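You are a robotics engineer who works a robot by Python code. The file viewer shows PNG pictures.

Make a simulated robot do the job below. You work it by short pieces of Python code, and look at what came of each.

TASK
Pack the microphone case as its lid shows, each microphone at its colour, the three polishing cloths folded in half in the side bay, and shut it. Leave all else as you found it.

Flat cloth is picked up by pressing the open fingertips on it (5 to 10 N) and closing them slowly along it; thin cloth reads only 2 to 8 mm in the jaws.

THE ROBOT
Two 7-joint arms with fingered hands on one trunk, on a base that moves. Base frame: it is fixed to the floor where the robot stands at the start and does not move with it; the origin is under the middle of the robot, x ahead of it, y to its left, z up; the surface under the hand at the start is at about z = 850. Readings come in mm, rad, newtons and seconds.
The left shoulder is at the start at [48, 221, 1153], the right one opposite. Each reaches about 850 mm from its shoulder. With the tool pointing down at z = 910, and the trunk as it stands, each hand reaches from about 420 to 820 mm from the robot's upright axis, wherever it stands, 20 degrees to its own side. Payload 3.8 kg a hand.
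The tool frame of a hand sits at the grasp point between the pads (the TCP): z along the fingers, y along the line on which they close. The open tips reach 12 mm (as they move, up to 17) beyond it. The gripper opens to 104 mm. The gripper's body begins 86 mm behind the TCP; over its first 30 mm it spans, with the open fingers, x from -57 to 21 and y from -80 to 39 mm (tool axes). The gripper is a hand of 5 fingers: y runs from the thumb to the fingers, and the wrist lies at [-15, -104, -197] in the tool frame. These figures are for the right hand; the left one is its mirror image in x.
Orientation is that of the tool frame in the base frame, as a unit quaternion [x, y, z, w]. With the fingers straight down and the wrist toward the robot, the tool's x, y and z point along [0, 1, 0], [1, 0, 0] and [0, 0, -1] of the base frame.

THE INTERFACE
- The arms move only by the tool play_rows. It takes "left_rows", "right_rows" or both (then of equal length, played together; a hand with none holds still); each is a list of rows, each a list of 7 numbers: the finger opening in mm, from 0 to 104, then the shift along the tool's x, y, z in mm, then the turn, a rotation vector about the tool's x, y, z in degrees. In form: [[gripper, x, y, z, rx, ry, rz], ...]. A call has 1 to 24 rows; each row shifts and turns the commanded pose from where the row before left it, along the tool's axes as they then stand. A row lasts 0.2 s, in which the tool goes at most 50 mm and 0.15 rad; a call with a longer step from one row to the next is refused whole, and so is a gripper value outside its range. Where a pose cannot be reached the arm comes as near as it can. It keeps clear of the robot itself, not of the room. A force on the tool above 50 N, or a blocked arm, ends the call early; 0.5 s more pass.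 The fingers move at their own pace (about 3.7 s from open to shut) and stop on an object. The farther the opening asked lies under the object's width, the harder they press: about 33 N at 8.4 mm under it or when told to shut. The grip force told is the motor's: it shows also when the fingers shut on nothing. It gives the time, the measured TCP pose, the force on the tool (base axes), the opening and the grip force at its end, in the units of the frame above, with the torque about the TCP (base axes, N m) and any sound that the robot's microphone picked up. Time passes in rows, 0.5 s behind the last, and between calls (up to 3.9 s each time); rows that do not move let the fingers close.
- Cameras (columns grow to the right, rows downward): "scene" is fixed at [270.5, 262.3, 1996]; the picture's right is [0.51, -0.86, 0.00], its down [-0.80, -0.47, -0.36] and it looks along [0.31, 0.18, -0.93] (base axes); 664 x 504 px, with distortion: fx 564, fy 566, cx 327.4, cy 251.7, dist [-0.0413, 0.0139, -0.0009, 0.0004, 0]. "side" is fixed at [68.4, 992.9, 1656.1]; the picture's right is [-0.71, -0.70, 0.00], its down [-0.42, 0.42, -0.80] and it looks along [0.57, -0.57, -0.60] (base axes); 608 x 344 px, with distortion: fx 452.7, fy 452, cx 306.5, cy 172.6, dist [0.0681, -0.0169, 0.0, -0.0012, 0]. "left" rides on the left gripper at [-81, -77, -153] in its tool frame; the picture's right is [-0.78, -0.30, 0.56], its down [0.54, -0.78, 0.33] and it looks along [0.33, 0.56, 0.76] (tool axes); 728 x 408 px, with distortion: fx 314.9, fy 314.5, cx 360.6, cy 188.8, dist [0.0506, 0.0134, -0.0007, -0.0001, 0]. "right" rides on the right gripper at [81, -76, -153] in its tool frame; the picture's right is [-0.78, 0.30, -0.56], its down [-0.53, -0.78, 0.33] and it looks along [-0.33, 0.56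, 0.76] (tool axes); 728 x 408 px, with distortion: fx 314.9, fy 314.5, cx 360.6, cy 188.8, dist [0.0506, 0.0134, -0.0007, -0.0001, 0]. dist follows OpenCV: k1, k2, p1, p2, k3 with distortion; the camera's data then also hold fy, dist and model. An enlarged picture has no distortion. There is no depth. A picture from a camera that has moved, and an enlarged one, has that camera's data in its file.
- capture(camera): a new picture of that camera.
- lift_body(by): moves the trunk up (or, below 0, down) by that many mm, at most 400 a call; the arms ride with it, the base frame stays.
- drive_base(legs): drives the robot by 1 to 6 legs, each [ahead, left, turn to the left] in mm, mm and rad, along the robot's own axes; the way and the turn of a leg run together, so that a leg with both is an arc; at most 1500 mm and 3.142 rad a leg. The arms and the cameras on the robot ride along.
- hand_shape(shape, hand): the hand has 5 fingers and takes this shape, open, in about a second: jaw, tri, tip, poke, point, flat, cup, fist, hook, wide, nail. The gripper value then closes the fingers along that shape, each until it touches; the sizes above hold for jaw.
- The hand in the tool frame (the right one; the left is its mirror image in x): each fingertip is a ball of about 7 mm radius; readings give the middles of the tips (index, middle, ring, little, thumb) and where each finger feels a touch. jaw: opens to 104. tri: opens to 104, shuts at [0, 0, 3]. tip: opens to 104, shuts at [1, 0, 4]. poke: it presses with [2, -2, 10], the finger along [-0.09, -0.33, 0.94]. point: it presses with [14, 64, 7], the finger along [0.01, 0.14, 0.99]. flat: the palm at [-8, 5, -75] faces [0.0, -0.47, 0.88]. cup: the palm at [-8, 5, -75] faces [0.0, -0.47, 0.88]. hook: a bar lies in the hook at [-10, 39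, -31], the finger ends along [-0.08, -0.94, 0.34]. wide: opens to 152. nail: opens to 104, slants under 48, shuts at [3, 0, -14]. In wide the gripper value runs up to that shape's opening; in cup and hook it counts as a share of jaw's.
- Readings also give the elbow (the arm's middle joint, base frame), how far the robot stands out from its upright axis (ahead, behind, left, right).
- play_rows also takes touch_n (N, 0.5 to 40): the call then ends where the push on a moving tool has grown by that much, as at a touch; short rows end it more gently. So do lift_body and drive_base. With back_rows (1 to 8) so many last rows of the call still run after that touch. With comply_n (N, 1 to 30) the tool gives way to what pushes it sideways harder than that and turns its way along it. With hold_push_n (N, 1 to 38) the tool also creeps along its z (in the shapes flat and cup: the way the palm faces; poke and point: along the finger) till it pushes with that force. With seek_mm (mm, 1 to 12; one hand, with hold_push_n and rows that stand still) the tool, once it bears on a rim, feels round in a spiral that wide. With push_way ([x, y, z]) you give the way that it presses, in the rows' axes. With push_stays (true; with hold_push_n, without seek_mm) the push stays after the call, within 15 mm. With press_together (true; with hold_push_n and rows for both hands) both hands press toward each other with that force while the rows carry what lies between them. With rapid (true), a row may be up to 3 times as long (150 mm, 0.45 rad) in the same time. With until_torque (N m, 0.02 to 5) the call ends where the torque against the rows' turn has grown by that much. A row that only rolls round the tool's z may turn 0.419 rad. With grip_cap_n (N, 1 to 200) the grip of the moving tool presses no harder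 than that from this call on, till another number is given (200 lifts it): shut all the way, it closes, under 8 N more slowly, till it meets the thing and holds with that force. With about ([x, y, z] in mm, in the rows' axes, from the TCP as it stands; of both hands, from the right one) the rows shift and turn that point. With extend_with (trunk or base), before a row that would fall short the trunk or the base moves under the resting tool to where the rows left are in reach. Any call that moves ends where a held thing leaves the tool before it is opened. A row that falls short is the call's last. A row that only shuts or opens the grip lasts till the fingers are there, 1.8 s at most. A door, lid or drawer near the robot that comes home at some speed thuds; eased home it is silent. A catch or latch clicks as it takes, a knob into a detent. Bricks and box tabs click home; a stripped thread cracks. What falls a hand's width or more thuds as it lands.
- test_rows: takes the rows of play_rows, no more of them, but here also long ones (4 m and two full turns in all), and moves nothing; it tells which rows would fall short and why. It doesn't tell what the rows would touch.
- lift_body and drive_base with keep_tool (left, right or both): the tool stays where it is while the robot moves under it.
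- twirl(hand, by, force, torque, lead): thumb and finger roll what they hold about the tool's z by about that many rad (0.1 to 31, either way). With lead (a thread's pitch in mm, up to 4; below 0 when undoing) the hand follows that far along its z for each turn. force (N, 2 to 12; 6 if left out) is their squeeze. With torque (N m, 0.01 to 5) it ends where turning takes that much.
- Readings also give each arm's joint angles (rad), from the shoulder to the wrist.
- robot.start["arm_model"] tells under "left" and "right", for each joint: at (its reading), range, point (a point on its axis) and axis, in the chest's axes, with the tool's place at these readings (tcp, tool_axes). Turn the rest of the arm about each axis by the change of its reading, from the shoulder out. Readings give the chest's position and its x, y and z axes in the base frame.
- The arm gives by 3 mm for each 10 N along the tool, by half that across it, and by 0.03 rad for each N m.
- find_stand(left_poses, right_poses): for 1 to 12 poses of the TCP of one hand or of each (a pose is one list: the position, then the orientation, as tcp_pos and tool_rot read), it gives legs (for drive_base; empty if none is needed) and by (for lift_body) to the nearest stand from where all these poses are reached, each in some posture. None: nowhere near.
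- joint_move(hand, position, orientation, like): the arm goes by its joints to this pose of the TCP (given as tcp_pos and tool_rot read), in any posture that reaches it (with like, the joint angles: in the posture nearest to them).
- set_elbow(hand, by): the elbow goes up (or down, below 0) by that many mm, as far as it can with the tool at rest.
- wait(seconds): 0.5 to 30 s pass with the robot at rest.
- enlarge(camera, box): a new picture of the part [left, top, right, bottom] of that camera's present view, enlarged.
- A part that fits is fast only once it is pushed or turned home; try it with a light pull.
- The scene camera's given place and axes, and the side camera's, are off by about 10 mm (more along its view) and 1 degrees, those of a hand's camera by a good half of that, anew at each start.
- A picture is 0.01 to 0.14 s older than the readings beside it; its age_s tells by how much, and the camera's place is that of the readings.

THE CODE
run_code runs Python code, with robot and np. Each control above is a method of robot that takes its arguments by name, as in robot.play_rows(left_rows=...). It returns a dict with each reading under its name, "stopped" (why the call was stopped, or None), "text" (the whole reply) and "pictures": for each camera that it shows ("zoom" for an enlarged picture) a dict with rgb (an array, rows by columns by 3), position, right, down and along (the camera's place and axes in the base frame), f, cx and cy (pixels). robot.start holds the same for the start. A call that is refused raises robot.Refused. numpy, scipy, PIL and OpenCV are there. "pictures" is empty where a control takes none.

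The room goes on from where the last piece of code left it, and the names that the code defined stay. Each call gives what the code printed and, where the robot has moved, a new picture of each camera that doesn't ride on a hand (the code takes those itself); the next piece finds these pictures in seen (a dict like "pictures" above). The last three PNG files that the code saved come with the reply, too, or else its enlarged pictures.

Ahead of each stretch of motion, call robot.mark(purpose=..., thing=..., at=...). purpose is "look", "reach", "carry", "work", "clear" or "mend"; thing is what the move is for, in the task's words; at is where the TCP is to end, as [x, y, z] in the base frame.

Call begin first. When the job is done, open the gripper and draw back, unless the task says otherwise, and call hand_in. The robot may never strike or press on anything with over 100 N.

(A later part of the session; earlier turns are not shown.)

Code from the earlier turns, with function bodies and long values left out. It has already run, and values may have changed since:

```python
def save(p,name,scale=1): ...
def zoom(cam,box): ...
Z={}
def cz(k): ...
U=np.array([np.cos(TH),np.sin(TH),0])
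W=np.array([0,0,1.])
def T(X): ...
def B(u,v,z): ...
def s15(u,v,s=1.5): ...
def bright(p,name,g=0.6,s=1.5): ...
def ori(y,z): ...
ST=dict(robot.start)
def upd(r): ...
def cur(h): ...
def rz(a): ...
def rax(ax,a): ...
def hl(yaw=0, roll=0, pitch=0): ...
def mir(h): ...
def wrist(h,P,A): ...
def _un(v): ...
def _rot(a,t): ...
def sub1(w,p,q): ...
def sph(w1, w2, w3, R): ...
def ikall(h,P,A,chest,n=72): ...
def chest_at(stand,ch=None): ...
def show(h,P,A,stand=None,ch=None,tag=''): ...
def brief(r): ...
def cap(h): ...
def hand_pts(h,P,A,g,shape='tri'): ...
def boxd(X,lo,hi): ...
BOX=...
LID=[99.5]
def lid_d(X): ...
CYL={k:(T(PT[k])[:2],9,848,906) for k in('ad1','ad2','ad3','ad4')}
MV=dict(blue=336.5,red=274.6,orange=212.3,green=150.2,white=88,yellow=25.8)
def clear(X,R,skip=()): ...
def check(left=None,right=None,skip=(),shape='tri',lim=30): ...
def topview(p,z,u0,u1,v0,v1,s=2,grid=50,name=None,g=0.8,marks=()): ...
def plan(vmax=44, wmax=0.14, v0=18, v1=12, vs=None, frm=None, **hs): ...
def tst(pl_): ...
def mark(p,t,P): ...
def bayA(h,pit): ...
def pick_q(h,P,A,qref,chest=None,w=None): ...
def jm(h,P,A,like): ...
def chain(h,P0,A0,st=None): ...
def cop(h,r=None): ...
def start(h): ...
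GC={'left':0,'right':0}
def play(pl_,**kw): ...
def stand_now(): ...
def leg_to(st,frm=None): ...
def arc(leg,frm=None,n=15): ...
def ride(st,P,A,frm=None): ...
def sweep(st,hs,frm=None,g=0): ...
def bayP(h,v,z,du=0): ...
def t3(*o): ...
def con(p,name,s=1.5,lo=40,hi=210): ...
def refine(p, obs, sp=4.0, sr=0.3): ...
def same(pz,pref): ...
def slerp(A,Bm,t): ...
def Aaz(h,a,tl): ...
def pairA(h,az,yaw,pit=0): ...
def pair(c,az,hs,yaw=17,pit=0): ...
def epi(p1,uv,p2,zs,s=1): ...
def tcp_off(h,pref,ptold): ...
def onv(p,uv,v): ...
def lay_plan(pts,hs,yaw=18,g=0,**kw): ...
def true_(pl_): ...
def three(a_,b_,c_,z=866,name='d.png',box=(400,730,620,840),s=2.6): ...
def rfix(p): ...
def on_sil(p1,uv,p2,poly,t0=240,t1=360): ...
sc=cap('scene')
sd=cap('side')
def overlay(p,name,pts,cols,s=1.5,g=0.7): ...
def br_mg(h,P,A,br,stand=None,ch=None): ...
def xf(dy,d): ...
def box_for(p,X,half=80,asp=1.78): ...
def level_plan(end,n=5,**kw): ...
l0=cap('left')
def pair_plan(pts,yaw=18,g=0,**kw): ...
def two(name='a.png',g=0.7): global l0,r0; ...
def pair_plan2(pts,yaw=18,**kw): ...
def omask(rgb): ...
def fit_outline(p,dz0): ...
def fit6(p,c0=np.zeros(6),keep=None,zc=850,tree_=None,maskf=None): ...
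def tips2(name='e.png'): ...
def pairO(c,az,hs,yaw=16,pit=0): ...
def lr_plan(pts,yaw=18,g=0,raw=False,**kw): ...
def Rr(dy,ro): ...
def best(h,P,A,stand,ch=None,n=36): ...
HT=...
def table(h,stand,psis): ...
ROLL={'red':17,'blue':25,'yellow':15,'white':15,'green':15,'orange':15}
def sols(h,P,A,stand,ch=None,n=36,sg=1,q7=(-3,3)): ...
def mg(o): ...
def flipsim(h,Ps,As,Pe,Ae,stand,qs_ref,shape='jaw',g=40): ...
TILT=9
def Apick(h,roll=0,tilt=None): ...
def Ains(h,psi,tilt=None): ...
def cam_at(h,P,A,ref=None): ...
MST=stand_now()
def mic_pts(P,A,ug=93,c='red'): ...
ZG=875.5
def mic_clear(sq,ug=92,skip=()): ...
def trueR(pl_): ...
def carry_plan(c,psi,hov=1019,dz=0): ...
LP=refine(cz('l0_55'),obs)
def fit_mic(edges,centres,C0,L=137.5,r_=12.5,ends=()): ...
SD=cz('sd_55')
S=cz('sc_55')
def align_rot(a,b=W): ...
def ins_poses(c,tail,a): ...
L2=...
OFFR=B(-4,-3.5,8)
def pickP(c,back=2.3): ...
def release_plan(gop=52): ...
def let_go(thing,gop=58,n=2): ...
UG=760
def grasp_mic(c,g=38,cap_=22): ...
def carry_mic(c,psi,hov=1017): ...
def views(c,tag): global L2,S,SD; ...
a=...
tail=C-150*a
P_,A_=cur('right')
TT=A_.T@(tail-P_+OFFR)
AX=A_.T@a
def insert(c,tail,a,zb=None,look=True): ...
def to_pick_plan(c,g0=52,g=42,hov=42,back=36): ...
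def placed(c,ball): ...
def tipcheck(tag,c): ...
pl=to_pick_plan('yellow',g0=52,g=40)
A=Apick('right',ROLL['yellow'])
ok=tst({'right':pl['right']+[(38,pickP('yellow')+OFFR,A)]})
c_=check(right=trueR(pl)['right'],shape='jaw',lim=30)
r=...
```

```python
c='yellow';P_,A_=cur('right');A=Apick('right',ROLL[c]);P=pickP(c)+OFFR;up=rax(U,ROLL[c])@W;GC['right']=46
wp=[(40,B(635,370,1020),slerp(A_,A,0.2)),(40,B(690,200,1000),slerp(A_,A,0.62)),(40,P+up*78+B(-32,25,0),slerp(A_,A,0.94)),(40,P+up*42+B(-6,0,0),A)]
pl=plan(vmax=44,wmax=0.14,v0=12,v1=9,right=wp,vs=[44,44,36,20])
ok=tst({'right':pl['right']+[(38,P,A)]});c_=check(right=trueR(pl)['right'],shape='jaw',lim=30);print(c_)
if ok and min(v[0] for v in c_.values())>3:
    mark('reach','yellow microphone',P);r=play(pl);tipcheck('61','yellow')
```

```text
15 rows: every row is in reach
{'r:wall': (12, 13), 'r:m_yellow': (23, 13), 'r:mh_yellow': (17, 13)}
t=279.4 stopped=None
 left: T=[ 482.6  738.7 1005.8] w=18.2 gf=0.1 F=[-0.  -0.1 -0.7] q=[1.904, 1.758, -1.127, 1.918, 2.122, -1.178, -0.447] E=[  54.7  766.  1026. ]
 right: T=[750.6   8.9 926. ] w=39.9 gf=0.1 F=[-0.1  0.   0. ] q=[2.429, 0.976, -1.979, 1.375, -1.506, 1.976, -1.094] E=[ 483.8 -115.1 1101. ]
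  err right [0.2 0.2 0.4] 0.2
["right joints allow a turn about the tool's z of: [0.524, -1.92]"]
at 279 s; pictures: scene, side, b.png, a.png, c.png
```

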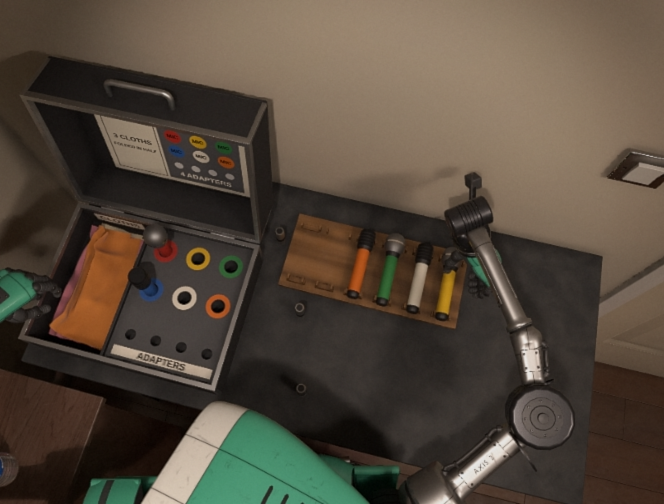

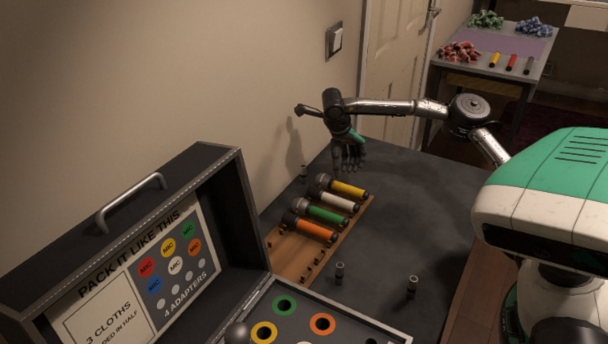

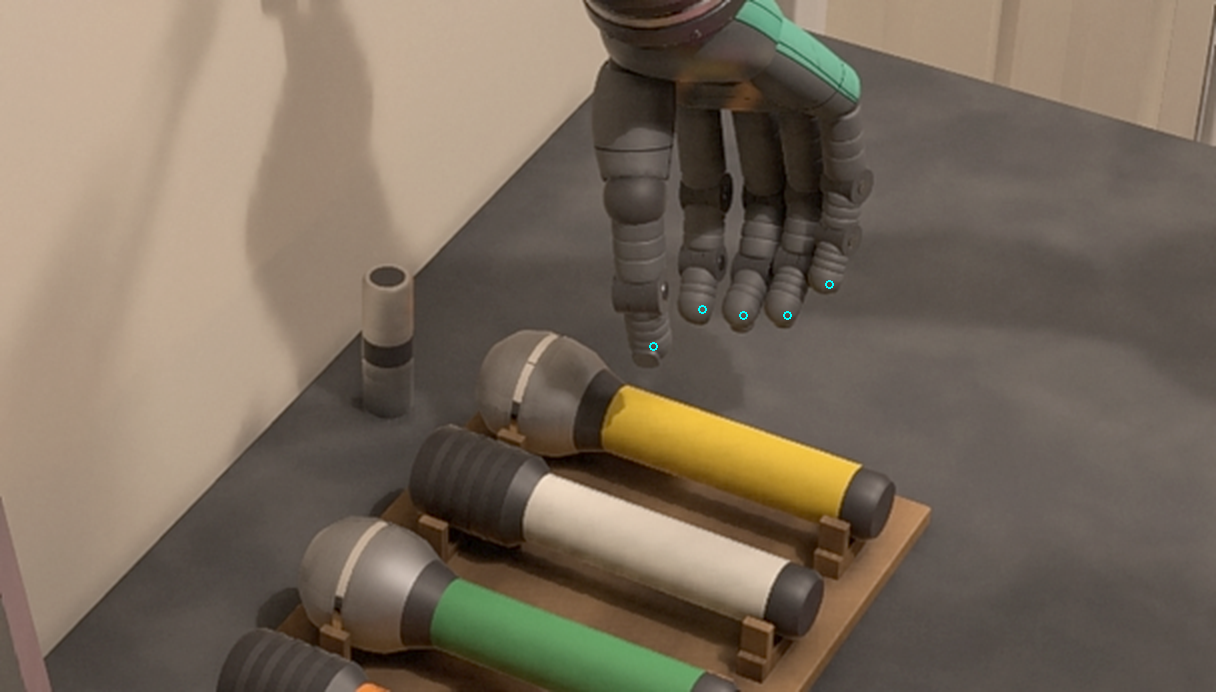

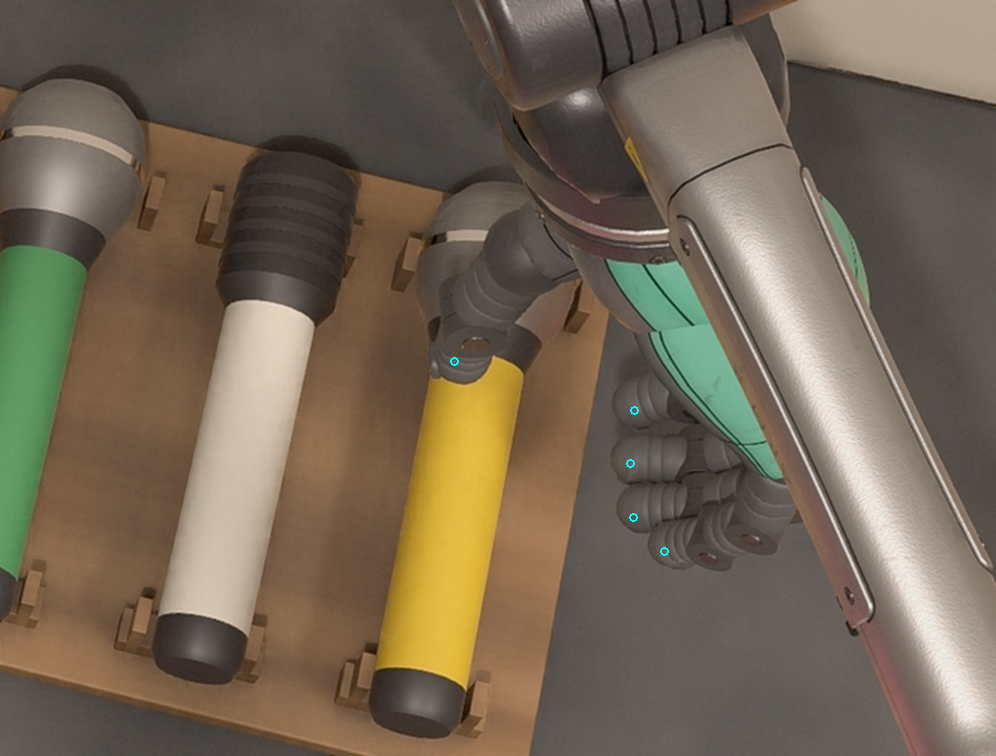

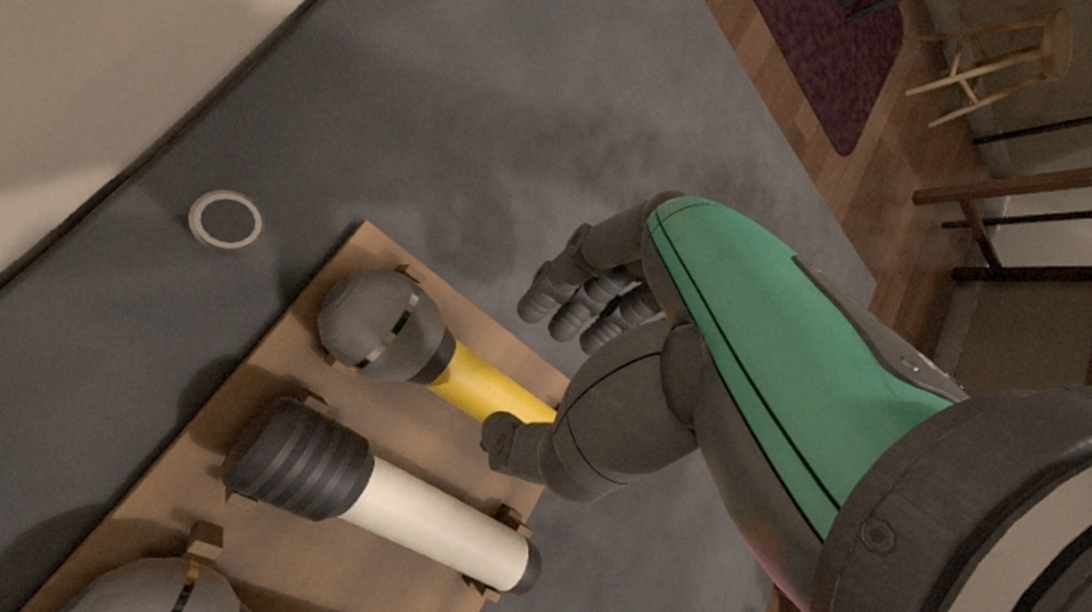

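```python
OFF0=B(-4,-3.5,8)
def carry_plan(c,psi,hov=924,**kw):
    P_,A_=cur('right');Ai=Ains('right',psi);Ai=align_rot(Ai@AX)@Ai;up=rax(U,ROLL[c])@W;hu,hv=HT[c];pv=MV[c]
    Pe=B(hu,hv,hov)-Ai@TT+OFF0;pe=T(Pe)
    wp=[(0,P_+up*32+B(-6,0,0),A_),(0,B(718,pv+35,985),slerp(A_,Ai,0.25)),(0,B(0.45*690+0.55*pe[0],0.4*pv+0.6*pe[1]-10,1045),slerp(A_,Ai,0.78)),(0,Pe+B(0,-42,18),Ai),(0,Pe,Ai)]
    return plan(vmax=38,wmax=0.13,v0=7,v1=7,right=wp,vs=[20,38,38,30,16])
def carry_mic(c,psis):
    for k in('m_'+c,'mh_'+c): BOX.pop(k,None)
    for psi in psis:
        pl=carry_plan(c,psi);print('psi',psi,end=' ')
        if tst({'right':pl['right']+[(0,pl['right'][-1][1]-W*46,pl['right'][-1][2])]}): break
    else: return None
    k1=check(right=trueR(pl)['right'],left=[start('left')]*len(pl['right']),shape='jaw',lim=25);k2=mic_clear(pl['right']);print(k1,k2)
    if min(v[0] for v in list(k1.values())+list(k2.values()))<3: return None
    mark('carry',c+' microphone',pl['right'][-1][1]-W*44)
    r=play(pl);print(r['right_fingertips'],r.get('right_touch'));return r
def views(c,tag):
    global L2,SD,S
    Z['l0_'+tag]=zoom('left',box_for(l0,B(*HT[c],950),70,1.0));Z['sc_'+tag]=zoom('scene',box_for(sc,B(*HT[c],1000),48,1.32));Z['sd_'+tag]=zoom('side',box_for(sd,B(*HT[c],1000),45,1.76))
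    L2=same(Z['l0_'+tag],LP);SD=cz('sd_'+tag);S=cz('sc_'+tag)
    pts=[B(*HT[c],z) for z in(915.4,924,980,924+(137.5 if c in('red','yellow','green') else 150))]
    overlay(L2,'a.png',pts,['cyan']*4,g=0.6);overlay(SD,'b.png',pts,['cyan']*4,s=2,g=0.6);overlay(S,'c.png',pts,['cyan']*4,g=0.6)
OFFR=B(-5.3,-2,8)
r=grasp_mic('yellow',39)
if r and r['right_grasp_force']>15 and 12<r['right_width']<26:
    r=carry_mic('yellow',(56,50,62));views('yellow','62')
```

```text
4 rows: every row is in reach
t=280.6 stopped=None
 left: T=[ 482.9  738.8 1005.6] w=18.2 gf=0.1 F=[-0.4 -0.3 -0.7] q=[1.904, 1.758, -1.127, 1.918, 2.122, -1.178, -0.447] E=[  54.7  766.  1026. ]
 right: T=[755.2  23.8 885.1] w=40.3 gf=0.0 F=[-0.1 -0.1  0. ] q=[2.351, 0.963, -1.983, 1.401, -1.511, 1.899, -1.04] E=[ 491.4 -111.2 1088.7]
  err right [ 0.1  0.7 -0.6] 0.1
["right joints allow a turn about the tool's z of: [0.698, -1.92]"]
t=282.4 stopped=None
 left: T=[ 482.8  738.5 1005.7] w=18.2 gf=0.0 F=[-0.2 -0.4 -0.5] q=[1.904, 1.758, -1.127, 1.918, 2.122, -1.178, -0.447] E=[  54.7  766.  1026. ]
 right: T=[755.1  22.8 885.4] w=18.2 gf=21.8 F=[-0.2 -1.8 -0.1] q=[2.353, 0.967, -1.983, 1.403, -1.513, 1.899, -1.044] E=[ 491.1 -111.9 1089. ]
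[[5.7, 16.0, 3.9], [-10.5, 16.7, 4.2], [-27.8, 14.6, 0.1], [-42.0, 12.9, -11.7], [-0.2, -16.6, 1.9]] [[5.5, 12.2, 2.3], [-10.2, 12.0, 4.3], [-26.9, 10.1, 3.1], None, [0.0, -13.7, 3.3]]
psi 56 23 rows: every row is in reach
{'r:wall': (8, 0), 'r:tray': (21, 0)} {'table': (18, 0), 'tray': (13, 0), 'rimR': (18, 17), 'foam': (10, 21)}
t=287.3 stopped=None
 left: T=[ 483.   739.  1005.4] w=18.2 gf=0.0 F=[ 0.1 -0.2 -0.9] q=[1.904, 1.758, -1.129, 1.92, 2.122, -1.176, -0.447] E=[  54.5  766.  1027. ]
 right: T=[ 658.2  529.9 1022.8] w=17.5 gf=21.8 F=[-1.  -0.1 -2.8] q=[2.363, 0.129, -1.881, 1.89, -2.641, 1.511, 0.18] E=[ 524.4  119.6 1141.9]
  err right [ 1.5  1.5 -3.2] 0.4
["right joints allow a turn about the tool's z of: [4.712, -0.873]"]
[[5.1, 16.7, 3.9], [-11.3, 16.8, 4.1], [-26.9, 14.0, -0.7], [-42.0, 12.9, -11.7], [-0.2, -16.6, 1.9]] [[6.1, 12.6, 3.0], [-11.2, 12.0, 4.9], [-25.8, 10.2, 2.5], None, [0.2, -13.3, 2.9]]
at 287 s; pictures: scene, side, a.png, b.png, c.png
```

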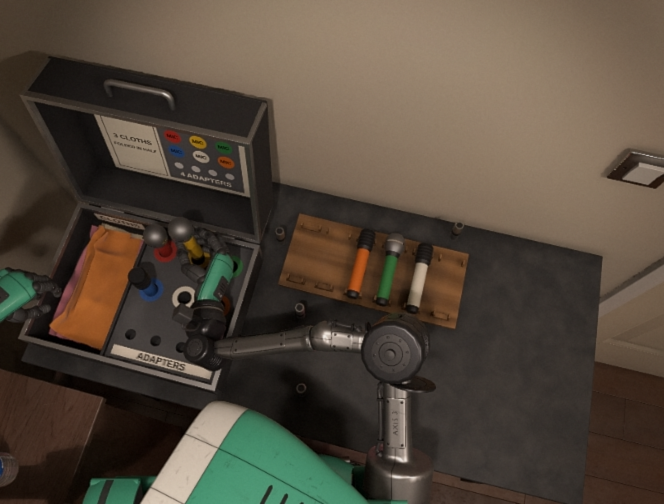

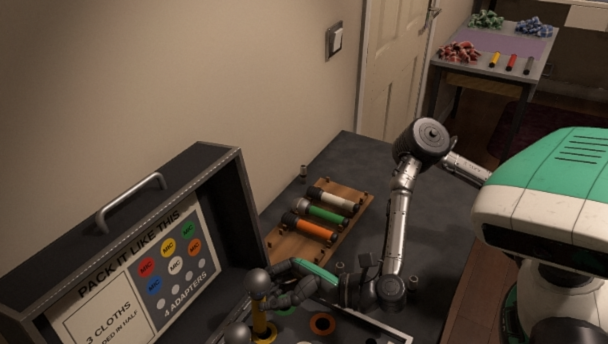

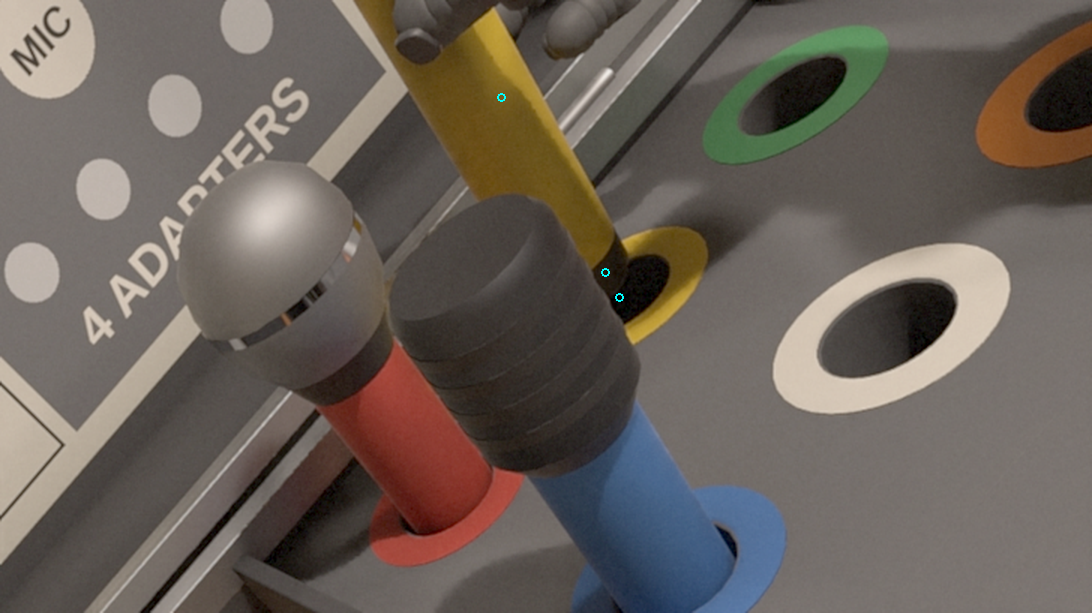

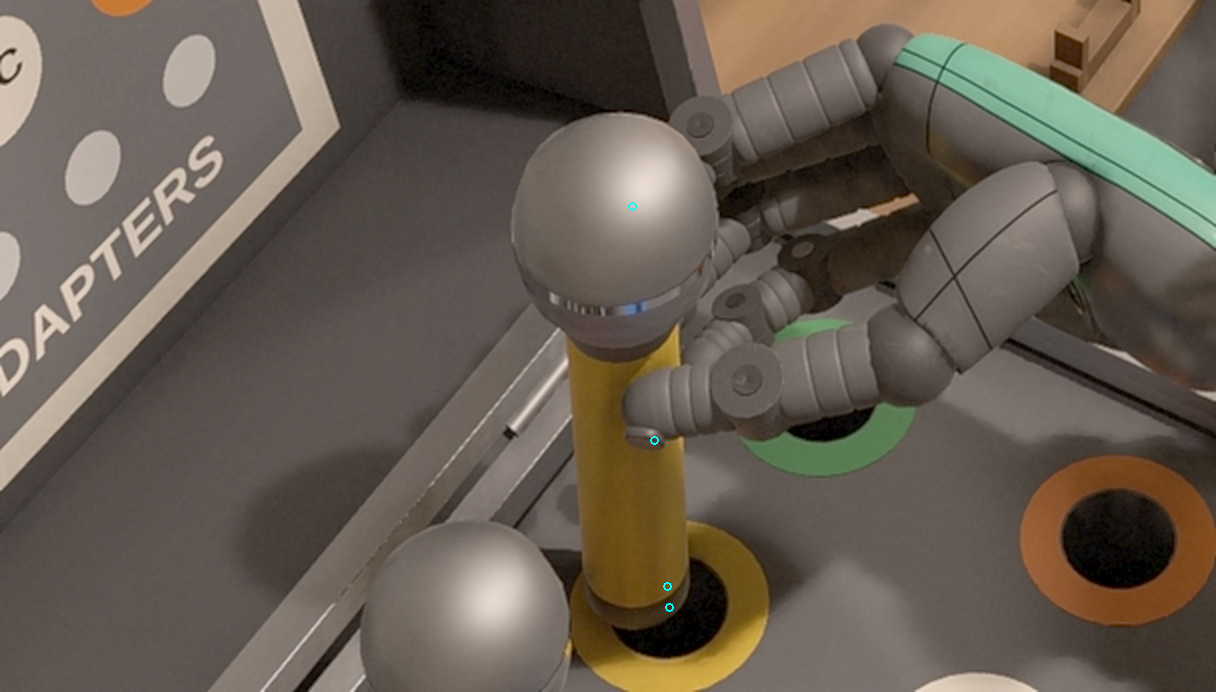

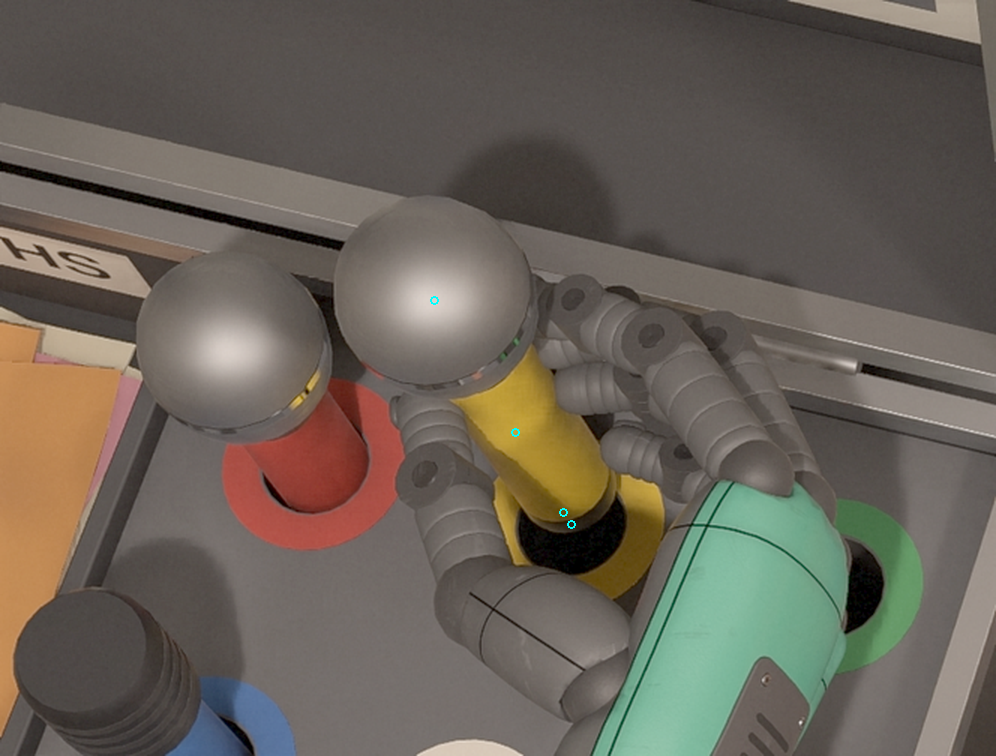

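```python
C,a=fit_mic([(L2,s15(*q)) for q in((357,2),(478,198),(500,20),(615,230))]+[(SD,s15(*q,2)) for q in((567,347),(584,575),(688,570))]+[(S,s15(*q)) for q in((456,402),(520,505),(605,465))],[(S,s15(433.5,294.5)),(SD,s15(615,216,2))],B(660,535,1060))
tail=C-137.5*a;P_,A_=cur('right');print('in hand: axis',np.round(A_.T@a,3),np.round(AX,3),'tail',np.round(A_.T@(tail-(P_-OFF0)),1),np.round(TT,1))
TT2=A_.T@(tail-P_+OFF0);AX2=A_.T@a
OFFR=OFF0
if abs(tail[2]-922)<6 and np.linalg.norm(T(tail)[:2]-HT['yellow'])<12: r=insert('yellow',tail,a)
```

```text
head [ 662.   536.8 1057.8] tail [665.8 537.6 920.4] tilt [-1.6 -0.3] res [-0.5 -0.7 -0.1 -0.   0.2  0.1 -0.4 -1.7 -0.2 -1.2  0.4  1.   0.6  0.2 -0.2  0.2]
in hand: axis [ 1.   0.  -0.2] [ 1.   0.1 -0.2] tail [-91.5  -5.7  23.4] [-91.7  -9.6  19.1]
tail z 880 {'r:foam': (13, 0), 'r:rimR': (7, 0), 'r:rimN': (16, 0)} [653.7 528.3 982.6]
8 rows: every row is in reach
t=289.6 stopped=None
 left: T=[ 483.1  739.1 1005.3] w=18.2 gf=0.0 F=[ 0.2 -0.2 -0.8] q=[1.904, 1.758, -1.129, 1.92, 2.122, -1.176, -0.447] E=[  54.5  766.  1027. ]
 right: T=[653.7 528.4 982.5] w=16.7 gf=21.8 F=[-0.9 -0.3 -2.7] q=[2.304, 0.108, -1.925, 1.906, -2.679, 1.534, 0.234] E=[ 530.7  127.3 1125. ]
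  err right [-0.   0.1 -0.1] 0.1
["right joints allow a turn about the tool's z of: [4.712, -0.873]"]
at 290 s; pictures: scene, side, a.png
```

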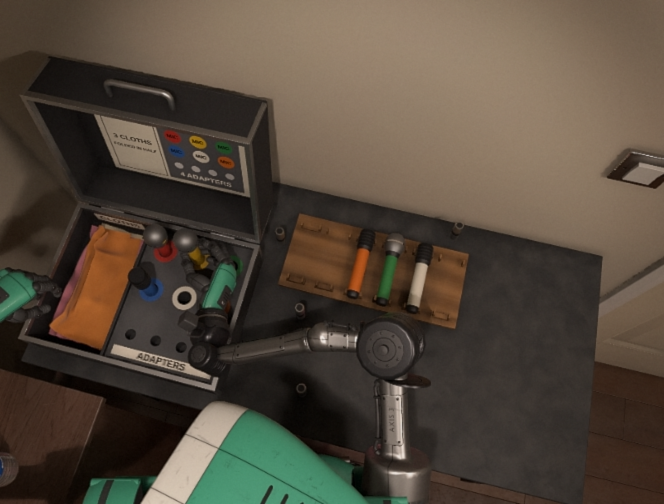

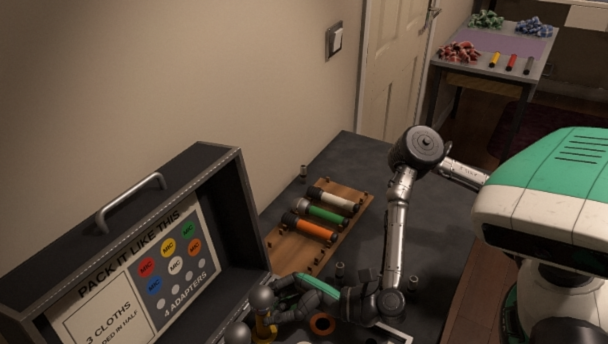

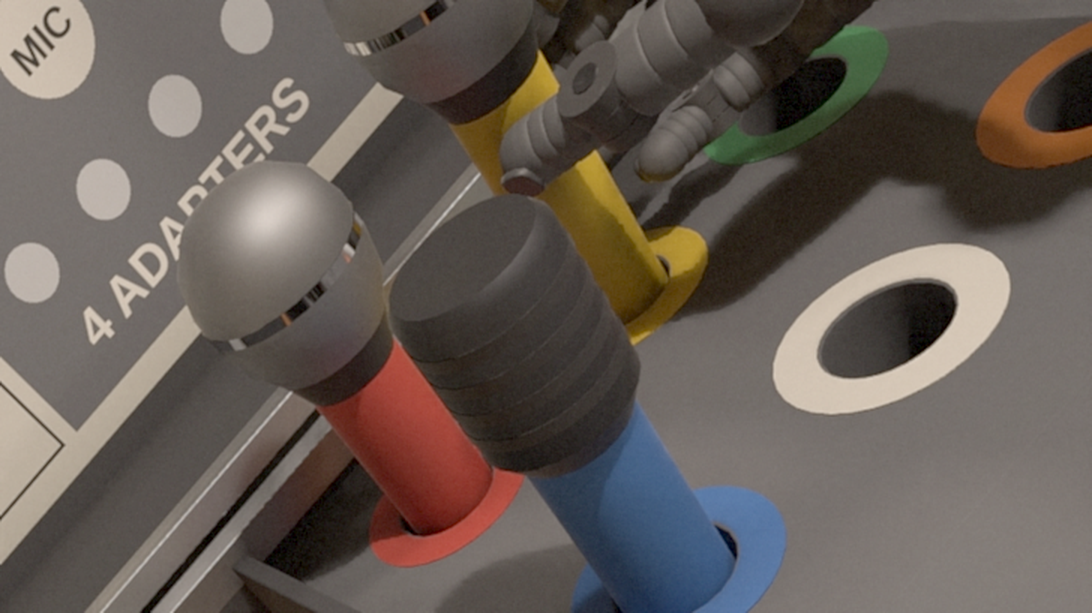

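```python
import inspect
print(BOX);print(CYL);print(LID)
print('TT',TT,'AX',AX,'TT2',TT2,'AX2',AX2,'TILT',TILT,'ZG',ZG,'UG',UG,ROLL,MV,T(OFF0),T(OFFR))
print(ST['text'])
```

```text
{'wall': ([903, -2000, 0], [1200, 2000, 2500]), 'table': ([380, -296, 780], [903, 840, 848]), 'foam': ([415, 417, 848], [715, 655, 915.5]), 'rimR': ([415, 417, 848], [715, 427, 927.5]), 'rimL': ([415, 807, 848], [715, 817, 927.5]), 'rimN': ([415, 417, 848], [425, 817, 927.5]), 'rimF': ([704, 417, 848], [715, 817, 927.5]), 'div': ([415, 645, 848], [715, 655, 922]), 'floor': ([415, 655, 848], [715, 817, 855]), 'side': ([-900, 670, 0], [353, 1190, 780]), 'm_orange': ([669, 199.8, 848], [775, 224.8, 888]), 'mh_orange': ([780, 194.3, 848], [829, 230.3, 893.5]), 'm_green': ([669, 137.7, 848], [775, 162.7, 888]), 'mh_green': ([780, 127.19999999999999, 848], [829, 173.2, 898.5]), 'm_white': ([669, 75.5, 848], [775, 100.5, 888]), 'mh_white': ([780, 70, 848], [829, 106, 893.5]), 'tray': ([663, -9, 848], [832, 372, 853])}
{'ad1': (array([869.1,  29.5]), 9, 848, 906), 'ad2': (array([613.8, 308.8]), 9, 848, 906), 'ad3': (array([463. , 264.9]), 9, 848, 906), 'ad4': (array([762.5, 392.9]), 9, 848, 906), 'M_red': (array([658. , 605.7]), 13, 915, 985), 'H_red': (array([658. , 605.7]), 23, 980, 1021), 'M_blue': (array([572.5, 605.3]), 13, 915, 985), 'H_blue': (array([572.5, 605.3]), 18, 968, 1010)}
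[99.5]
TT [-91.7  -9.6  19.1] AX [ 1.   0.1 -0.2] TT2 [-91.5  -5.7  23.4] AX2 [ 1.   0.  -0.2] TILT 9 ZG 875.5 UG 760 {'red': 12, 'blue': 26, 'yellow': 18, 'white': 12, 'green': 12, 'orange': 12} {'blue': 336.5, 'red': 274.6, 'orange': 212.3, 'green': 150.2, 'white': 88, 'yellow': 25.8} [-4.  -3.5  8. ] [-4.  -3.5  8. ]
time_s: 289.6
left_tcp_pos: [263.6, 842.7, 1005.3]
left_tool_rot: [0.743, 0.657, 0.087, 0.1]
left_wrist_force: [0.2, -0.1, -0.8]
left_wrist_torque: [0.01, -0.05, 0.01]
left_width: 18.2
left_grasp_force: 0.0
left_shape: tip
left_fingertips: [[0.0, 16.0, 4.2], [9.0, -3.1, -47.9], [25.0, -6.9, -54.9], [36.3, -7.6, -61.2], [0.2, -16.8, 2.5]]
left_joint angles: [1.904, 1.758, -1.129, 1.92, 2.122, -1.176, -0.447]
left_elbow: [-156.1, 751.9, 1027.0]
right_tcp_pos: [485.1, 686.4, 982.5]
right_tool_rot: [0.621, 0.469, 0.519, -0.353]
right_wrist_force: [-0.8, -0.5, -2.7]
right_wrist_torque: [0.0, 0.0, -0.02]
right_width: 16.7
right_grasp_force: 21.8
right_shape: jaw
right_fingertips: [[7.0, 16.7, 3.6], [-11.3, 16.8, 4.1], [-26.9, 14.0, -0.7], [-42.0, 12.9, -11.7], [-0.2, -16.6, 1.9]]
right_touch: [[5.4, 11.8, 4.6], [-11.6, 11.8, 4.6], [-25.6, 9.6, 4.1], -, [0.4, -13.1, 2.8]]
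right_joint angles: [2.304, 0.108, -1.925, 1.906, -2.679, 1.534, 0.234]
right_elbow: [476.0, 267.0, 1125.0]
right joints allow a turn about the tool's z of: [4.712, -0.873]
trunk travel left (down, up): [-111.0, 346.0]
robot x, y, heading: [47.3, 275.2, 0.528]
stands out: [610.0, 380.0, 570.0, 350.0]
chest position: [95.5, 304.9, 1026.6]
chest axes: [[0.8214, 0.4809, -0.3066], [-0.5053, 0.8629, -0.0003], [0.2645, 0.1552, 0.9518]]
at 290 s; pictures: none, as the robot has not moved
```

```python
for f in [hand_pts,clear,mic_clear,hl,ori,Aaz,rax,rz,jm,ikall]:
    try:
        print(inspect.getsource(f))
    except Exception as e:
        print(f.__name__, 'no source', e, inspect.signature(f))
bright(cap('left'),'a.png',0.6);save(cap('scene'),'b.png',1.5);save(cap('side'),'c.png',2)
```

```text
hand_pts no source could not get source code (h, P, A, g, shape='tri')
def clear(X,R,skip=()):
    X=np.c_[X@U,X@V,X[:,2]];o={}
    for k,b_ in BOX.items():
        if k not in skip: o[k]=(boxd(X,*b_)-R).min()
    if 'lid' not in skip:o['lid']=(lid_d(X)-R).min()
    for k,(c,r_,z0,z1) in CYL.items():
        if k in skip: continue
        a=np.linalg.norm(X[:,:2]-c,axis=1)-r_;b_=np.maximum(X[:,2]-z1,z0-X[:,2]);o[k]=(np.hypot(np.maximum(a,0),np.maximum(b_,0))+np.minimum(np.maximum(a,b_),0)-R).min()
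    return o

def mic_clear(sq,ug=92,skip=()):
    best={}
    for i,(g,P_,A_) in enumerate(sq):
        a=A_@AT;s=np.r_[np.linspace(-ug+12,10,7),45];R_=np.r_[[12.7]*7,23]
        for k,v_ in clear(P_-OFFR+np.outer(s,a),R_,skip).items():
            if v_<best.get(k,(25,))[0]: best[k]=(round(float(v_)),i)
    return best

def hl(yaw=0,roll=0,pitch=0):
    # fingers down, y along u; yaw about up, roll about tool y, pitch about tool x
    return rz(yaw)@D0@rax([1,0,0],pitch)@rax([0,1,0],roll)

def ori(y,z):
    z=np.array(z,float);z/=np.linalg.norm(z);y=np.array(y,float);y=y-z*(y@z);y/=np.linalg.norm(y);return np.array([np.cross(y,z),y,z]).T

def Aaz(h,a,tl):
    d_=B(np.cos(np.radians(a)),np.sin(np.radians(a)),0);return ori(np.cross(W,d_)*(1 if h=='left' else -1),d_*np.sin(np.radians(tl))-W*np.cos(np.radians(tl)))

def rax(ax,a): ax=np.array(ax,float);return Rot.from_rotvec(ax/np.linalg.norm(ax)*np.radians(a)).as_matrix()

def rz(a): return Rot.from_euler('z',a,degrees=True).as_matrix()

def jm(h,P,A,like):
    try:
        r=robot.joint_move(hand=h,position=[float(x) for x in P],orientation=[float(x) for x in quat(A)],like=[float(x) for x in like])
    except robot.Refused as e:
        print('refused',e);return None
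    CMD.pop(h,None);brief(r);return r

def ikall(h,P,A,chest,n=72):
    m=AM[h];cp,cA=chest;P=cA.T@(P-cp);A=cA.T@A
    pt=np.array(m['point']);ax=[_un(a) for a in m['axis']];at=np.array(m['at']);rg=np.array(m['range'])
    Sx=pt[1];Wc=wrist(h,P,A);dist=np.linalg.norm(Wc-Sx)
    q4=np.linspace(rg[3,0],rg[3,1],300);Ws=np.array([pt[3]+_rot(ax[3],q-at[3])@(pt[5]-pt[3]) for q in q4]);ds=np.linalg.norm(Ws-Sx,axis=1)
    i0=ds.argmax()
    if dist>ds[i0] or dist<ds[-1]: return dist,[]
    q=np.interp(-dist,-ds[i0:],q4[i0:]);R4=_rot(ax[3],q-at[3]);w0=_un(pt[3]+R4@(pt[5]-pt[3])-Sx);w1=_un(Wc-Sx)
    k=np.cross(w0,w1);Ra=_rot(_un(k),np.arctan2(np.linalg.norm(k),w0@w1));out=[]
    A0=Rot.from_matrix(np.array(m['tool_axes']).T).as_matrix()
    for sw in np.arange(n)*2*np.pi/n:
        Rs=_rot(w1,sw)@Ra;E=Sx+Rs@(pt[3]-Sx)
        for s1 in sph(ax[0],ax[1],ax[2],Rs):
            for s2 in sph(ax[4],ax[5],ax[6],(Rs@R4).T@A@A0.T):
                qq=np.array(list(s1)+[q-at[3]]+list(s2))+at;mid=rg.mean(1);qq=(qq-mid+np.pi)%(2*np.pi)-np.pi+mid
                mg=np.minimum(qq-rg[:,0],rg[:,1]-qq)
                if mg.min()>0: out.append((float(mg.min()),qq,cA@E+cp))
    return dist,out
at 290 s; pictures: a.png, b.png, c.png
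```

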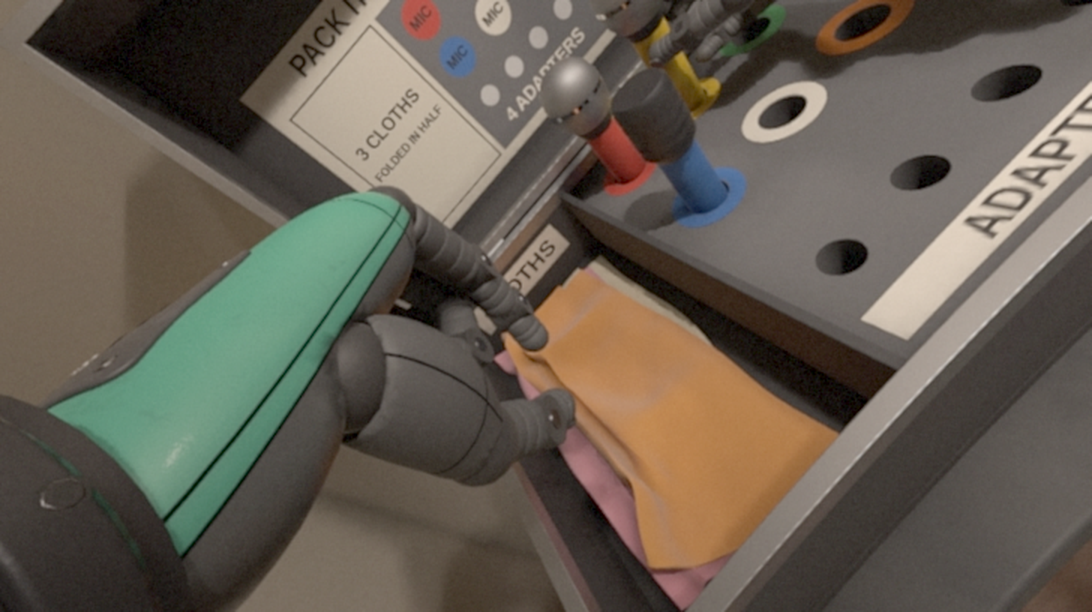

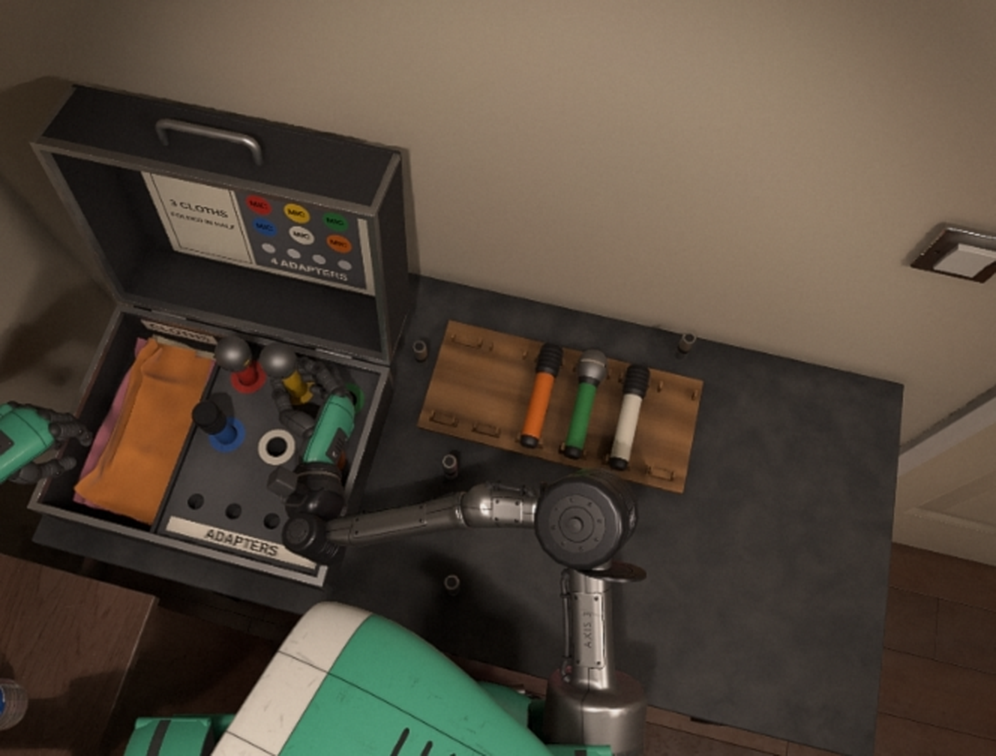

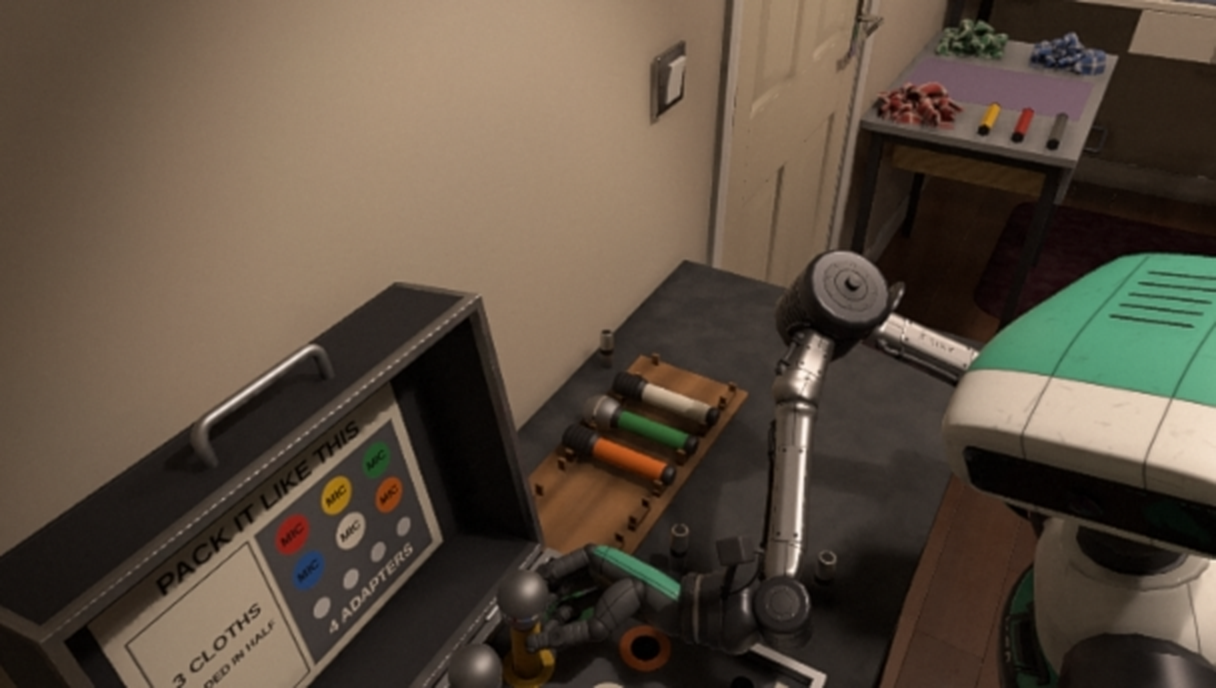

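```python
P_,A_=cur('right')
print(check(right=[(58,P_-OFFR,A_)],shape='jaw'))
placed('yellow',True)
r=let_go('yellow microphone',58)
bright(zoom('left',box_for(l0,B(*HT['yellow'],950),70,1.0)),'a.png',0.6)
def to_pick2(c,g0=52,g=40,hov=42,back=36,u1=635,v1=380,z1=1020):
    P_,A_=cur('right');d=A_[:,2].copy();d[2]=0;d/=np.linalg.norm(d)
    A=Apick('right',ROLL[c]);P=pickP(c)+OFFR;up=rax(U,ROLL[c])@W
    wp=[(g0,P_-d*back+W*10,A_),(g0,B(u1,v1,z1),slerp(A_,A,0.22)),(g,B(690,MV[c]*0.6+v1*0.4,1000),slerp(A_,A,0.62)),(g,P+up*(hov+36)+B(-32,22,0),slerp(A_,A,0.94)),(g,P+up*hov+B(-6,0,0),A)]
    return plan(vmax=44,wmax=0.14,v0=9,v1=9,right=wp,vs=[24,44,44,36,20])
pl=to_pick2('green',58,40)
tst(pl)
for i,x in enumerate(trueR(pl)['right']): print(i,T(x[1]),check(right=[x],shape='jaw',lim=25))
```

```text
{'r:foam': (14, 0), 'r:rimR': (7, 0), 'r:rimN': (16, 0), 'r:rimF': (20, 0), 'r:lid': (28, 0), 'r:H_red': (29, 0)}
t=291.1 stopped=None
 left: T=[ 482.8  738.9 1005.4] w=18.2 gf=0.1 F=[ 0.1 -0.2 -0.7] q=[1.904, 1.758, -1.129, 1.92, 2.122, -1.176, -0.447] E=[  54.5  766.  1027. ]
 right: T=[653.5 528.1 983.4] w=57.0 gf=0.0 F=[-0.5 -0.3 -0.1] q=[2.306, 0.108, -1.925, 1.906, -2.679, 1.534, 0.234] E=[ 530.8  127.3 1125.7]
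[]
18 rows: every row is in reach
0 [647.9 520.7 979.4] {'r:foam': (19, 0), 'r:rimR': (12, 0), 'r:rimN': (17, 0), 'r:M_yellow': (17, 0), 'r:H_yellow': (7, 0)}
1 [636.5 499.9 986. ] {'r:rimR': (19, 0), 'r:rimN': (23, 0), 'r:H_yellow': (21, 0)}
2 [632.6 476.1 992.8] {'r:rimR': (22, 0)}
3 [ 632.   448.2 1000.5] {}
4 [ 634.   420.3 1007.3] {}
5 [ 637.7  391.5 1011.7] {}
6 [ 644.2  359.9 1011.3] {}
7 [ 654.3  330.8 1008.7] {}
8 [ 666.4  304.  1004.6] {}
9 [678.9 278.8 999.6] {}
10 [690.4 254.3 994. ] {}
11 [699.  230.5 988.5] {}
12 [704.5 208.1 982.6] {}
13 [709.8 187.4 975.4] {}
14 [717.4 169.  965.8] {}
15 [731.  153.5 951.2] {}
16 [745.9 144.8 930.7] {'r:wall': (25, 0)}
17 [754.4 141.  918.8] {'r:wall': (12, 0), 'r:m_green': (22, 0), 'r:mh_green': (16, 0), 'r:m_white': (17, 0), 'r:mh_white': (17, 0)}
at 292 s; pictures: scene, side, a.png
```

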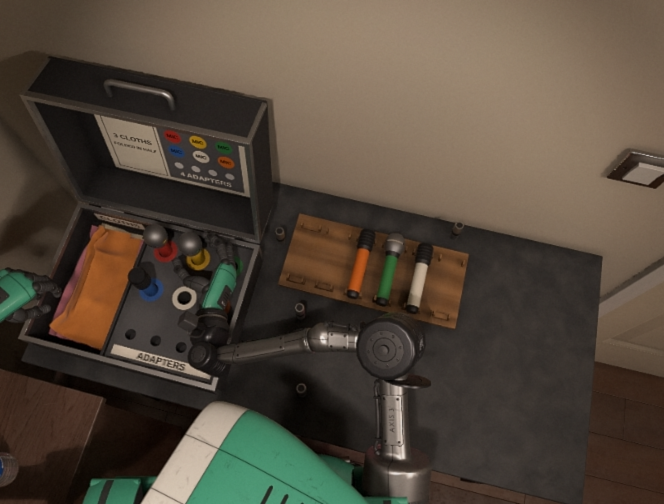

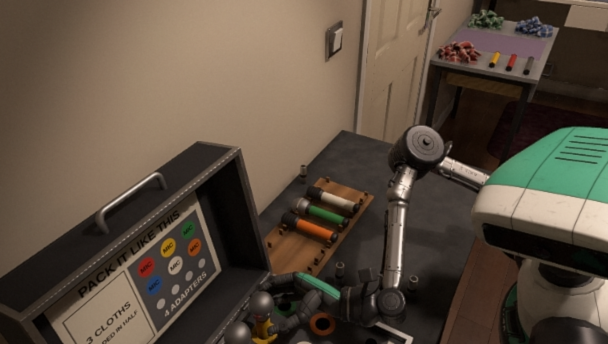

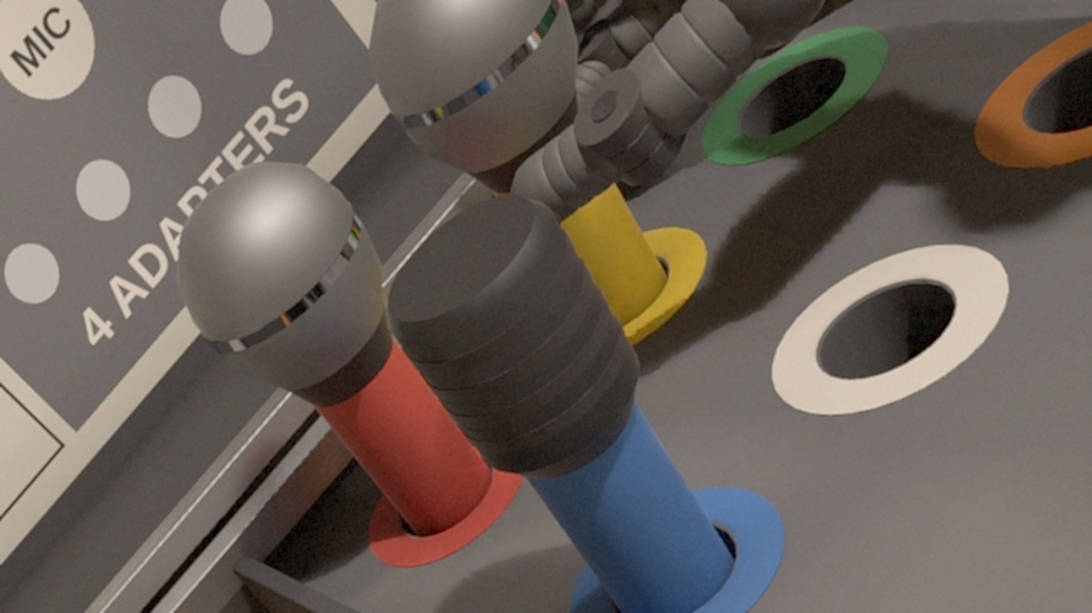

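```python
OFFR=B(-4.7,-2.7,8)
pl=to_pick2('green',58,39)
if tst(pl):
    mark('reach','green microphone',pickP('green')+OFFR)
    r=play(pl)
    tipcheck('g1','green')
```

```text
18 rows: every row is in reach
t=295.9 stopped=None
 left: T=[ 482.8  738.9 1005.7] w=18.2 gf=0.0 F=[-0.1 -0.3 -0.4] q=[1.904, 1.758, -1.129, 1.92, 2.122, -1.176, -0.447] E=[  54.6  766.1 1026. ]
 right: T=[749.1 138.7 925.5] w=40.3 gf=0.1 F=[-0.2  0.1  0.1] q=[2.454, 0.59, -2.117, 1.279, -1.285, 1.937, -0.871] E=[ 519.6  -17.8 1140.1]
  err right [-0.6  0.4 -1.3] 0.5
["right joints allow a turn about the tool's z of: [0.524, -2.094]"]
at 296 s; pictures: scene, side, b.png, a.png, c.png
```

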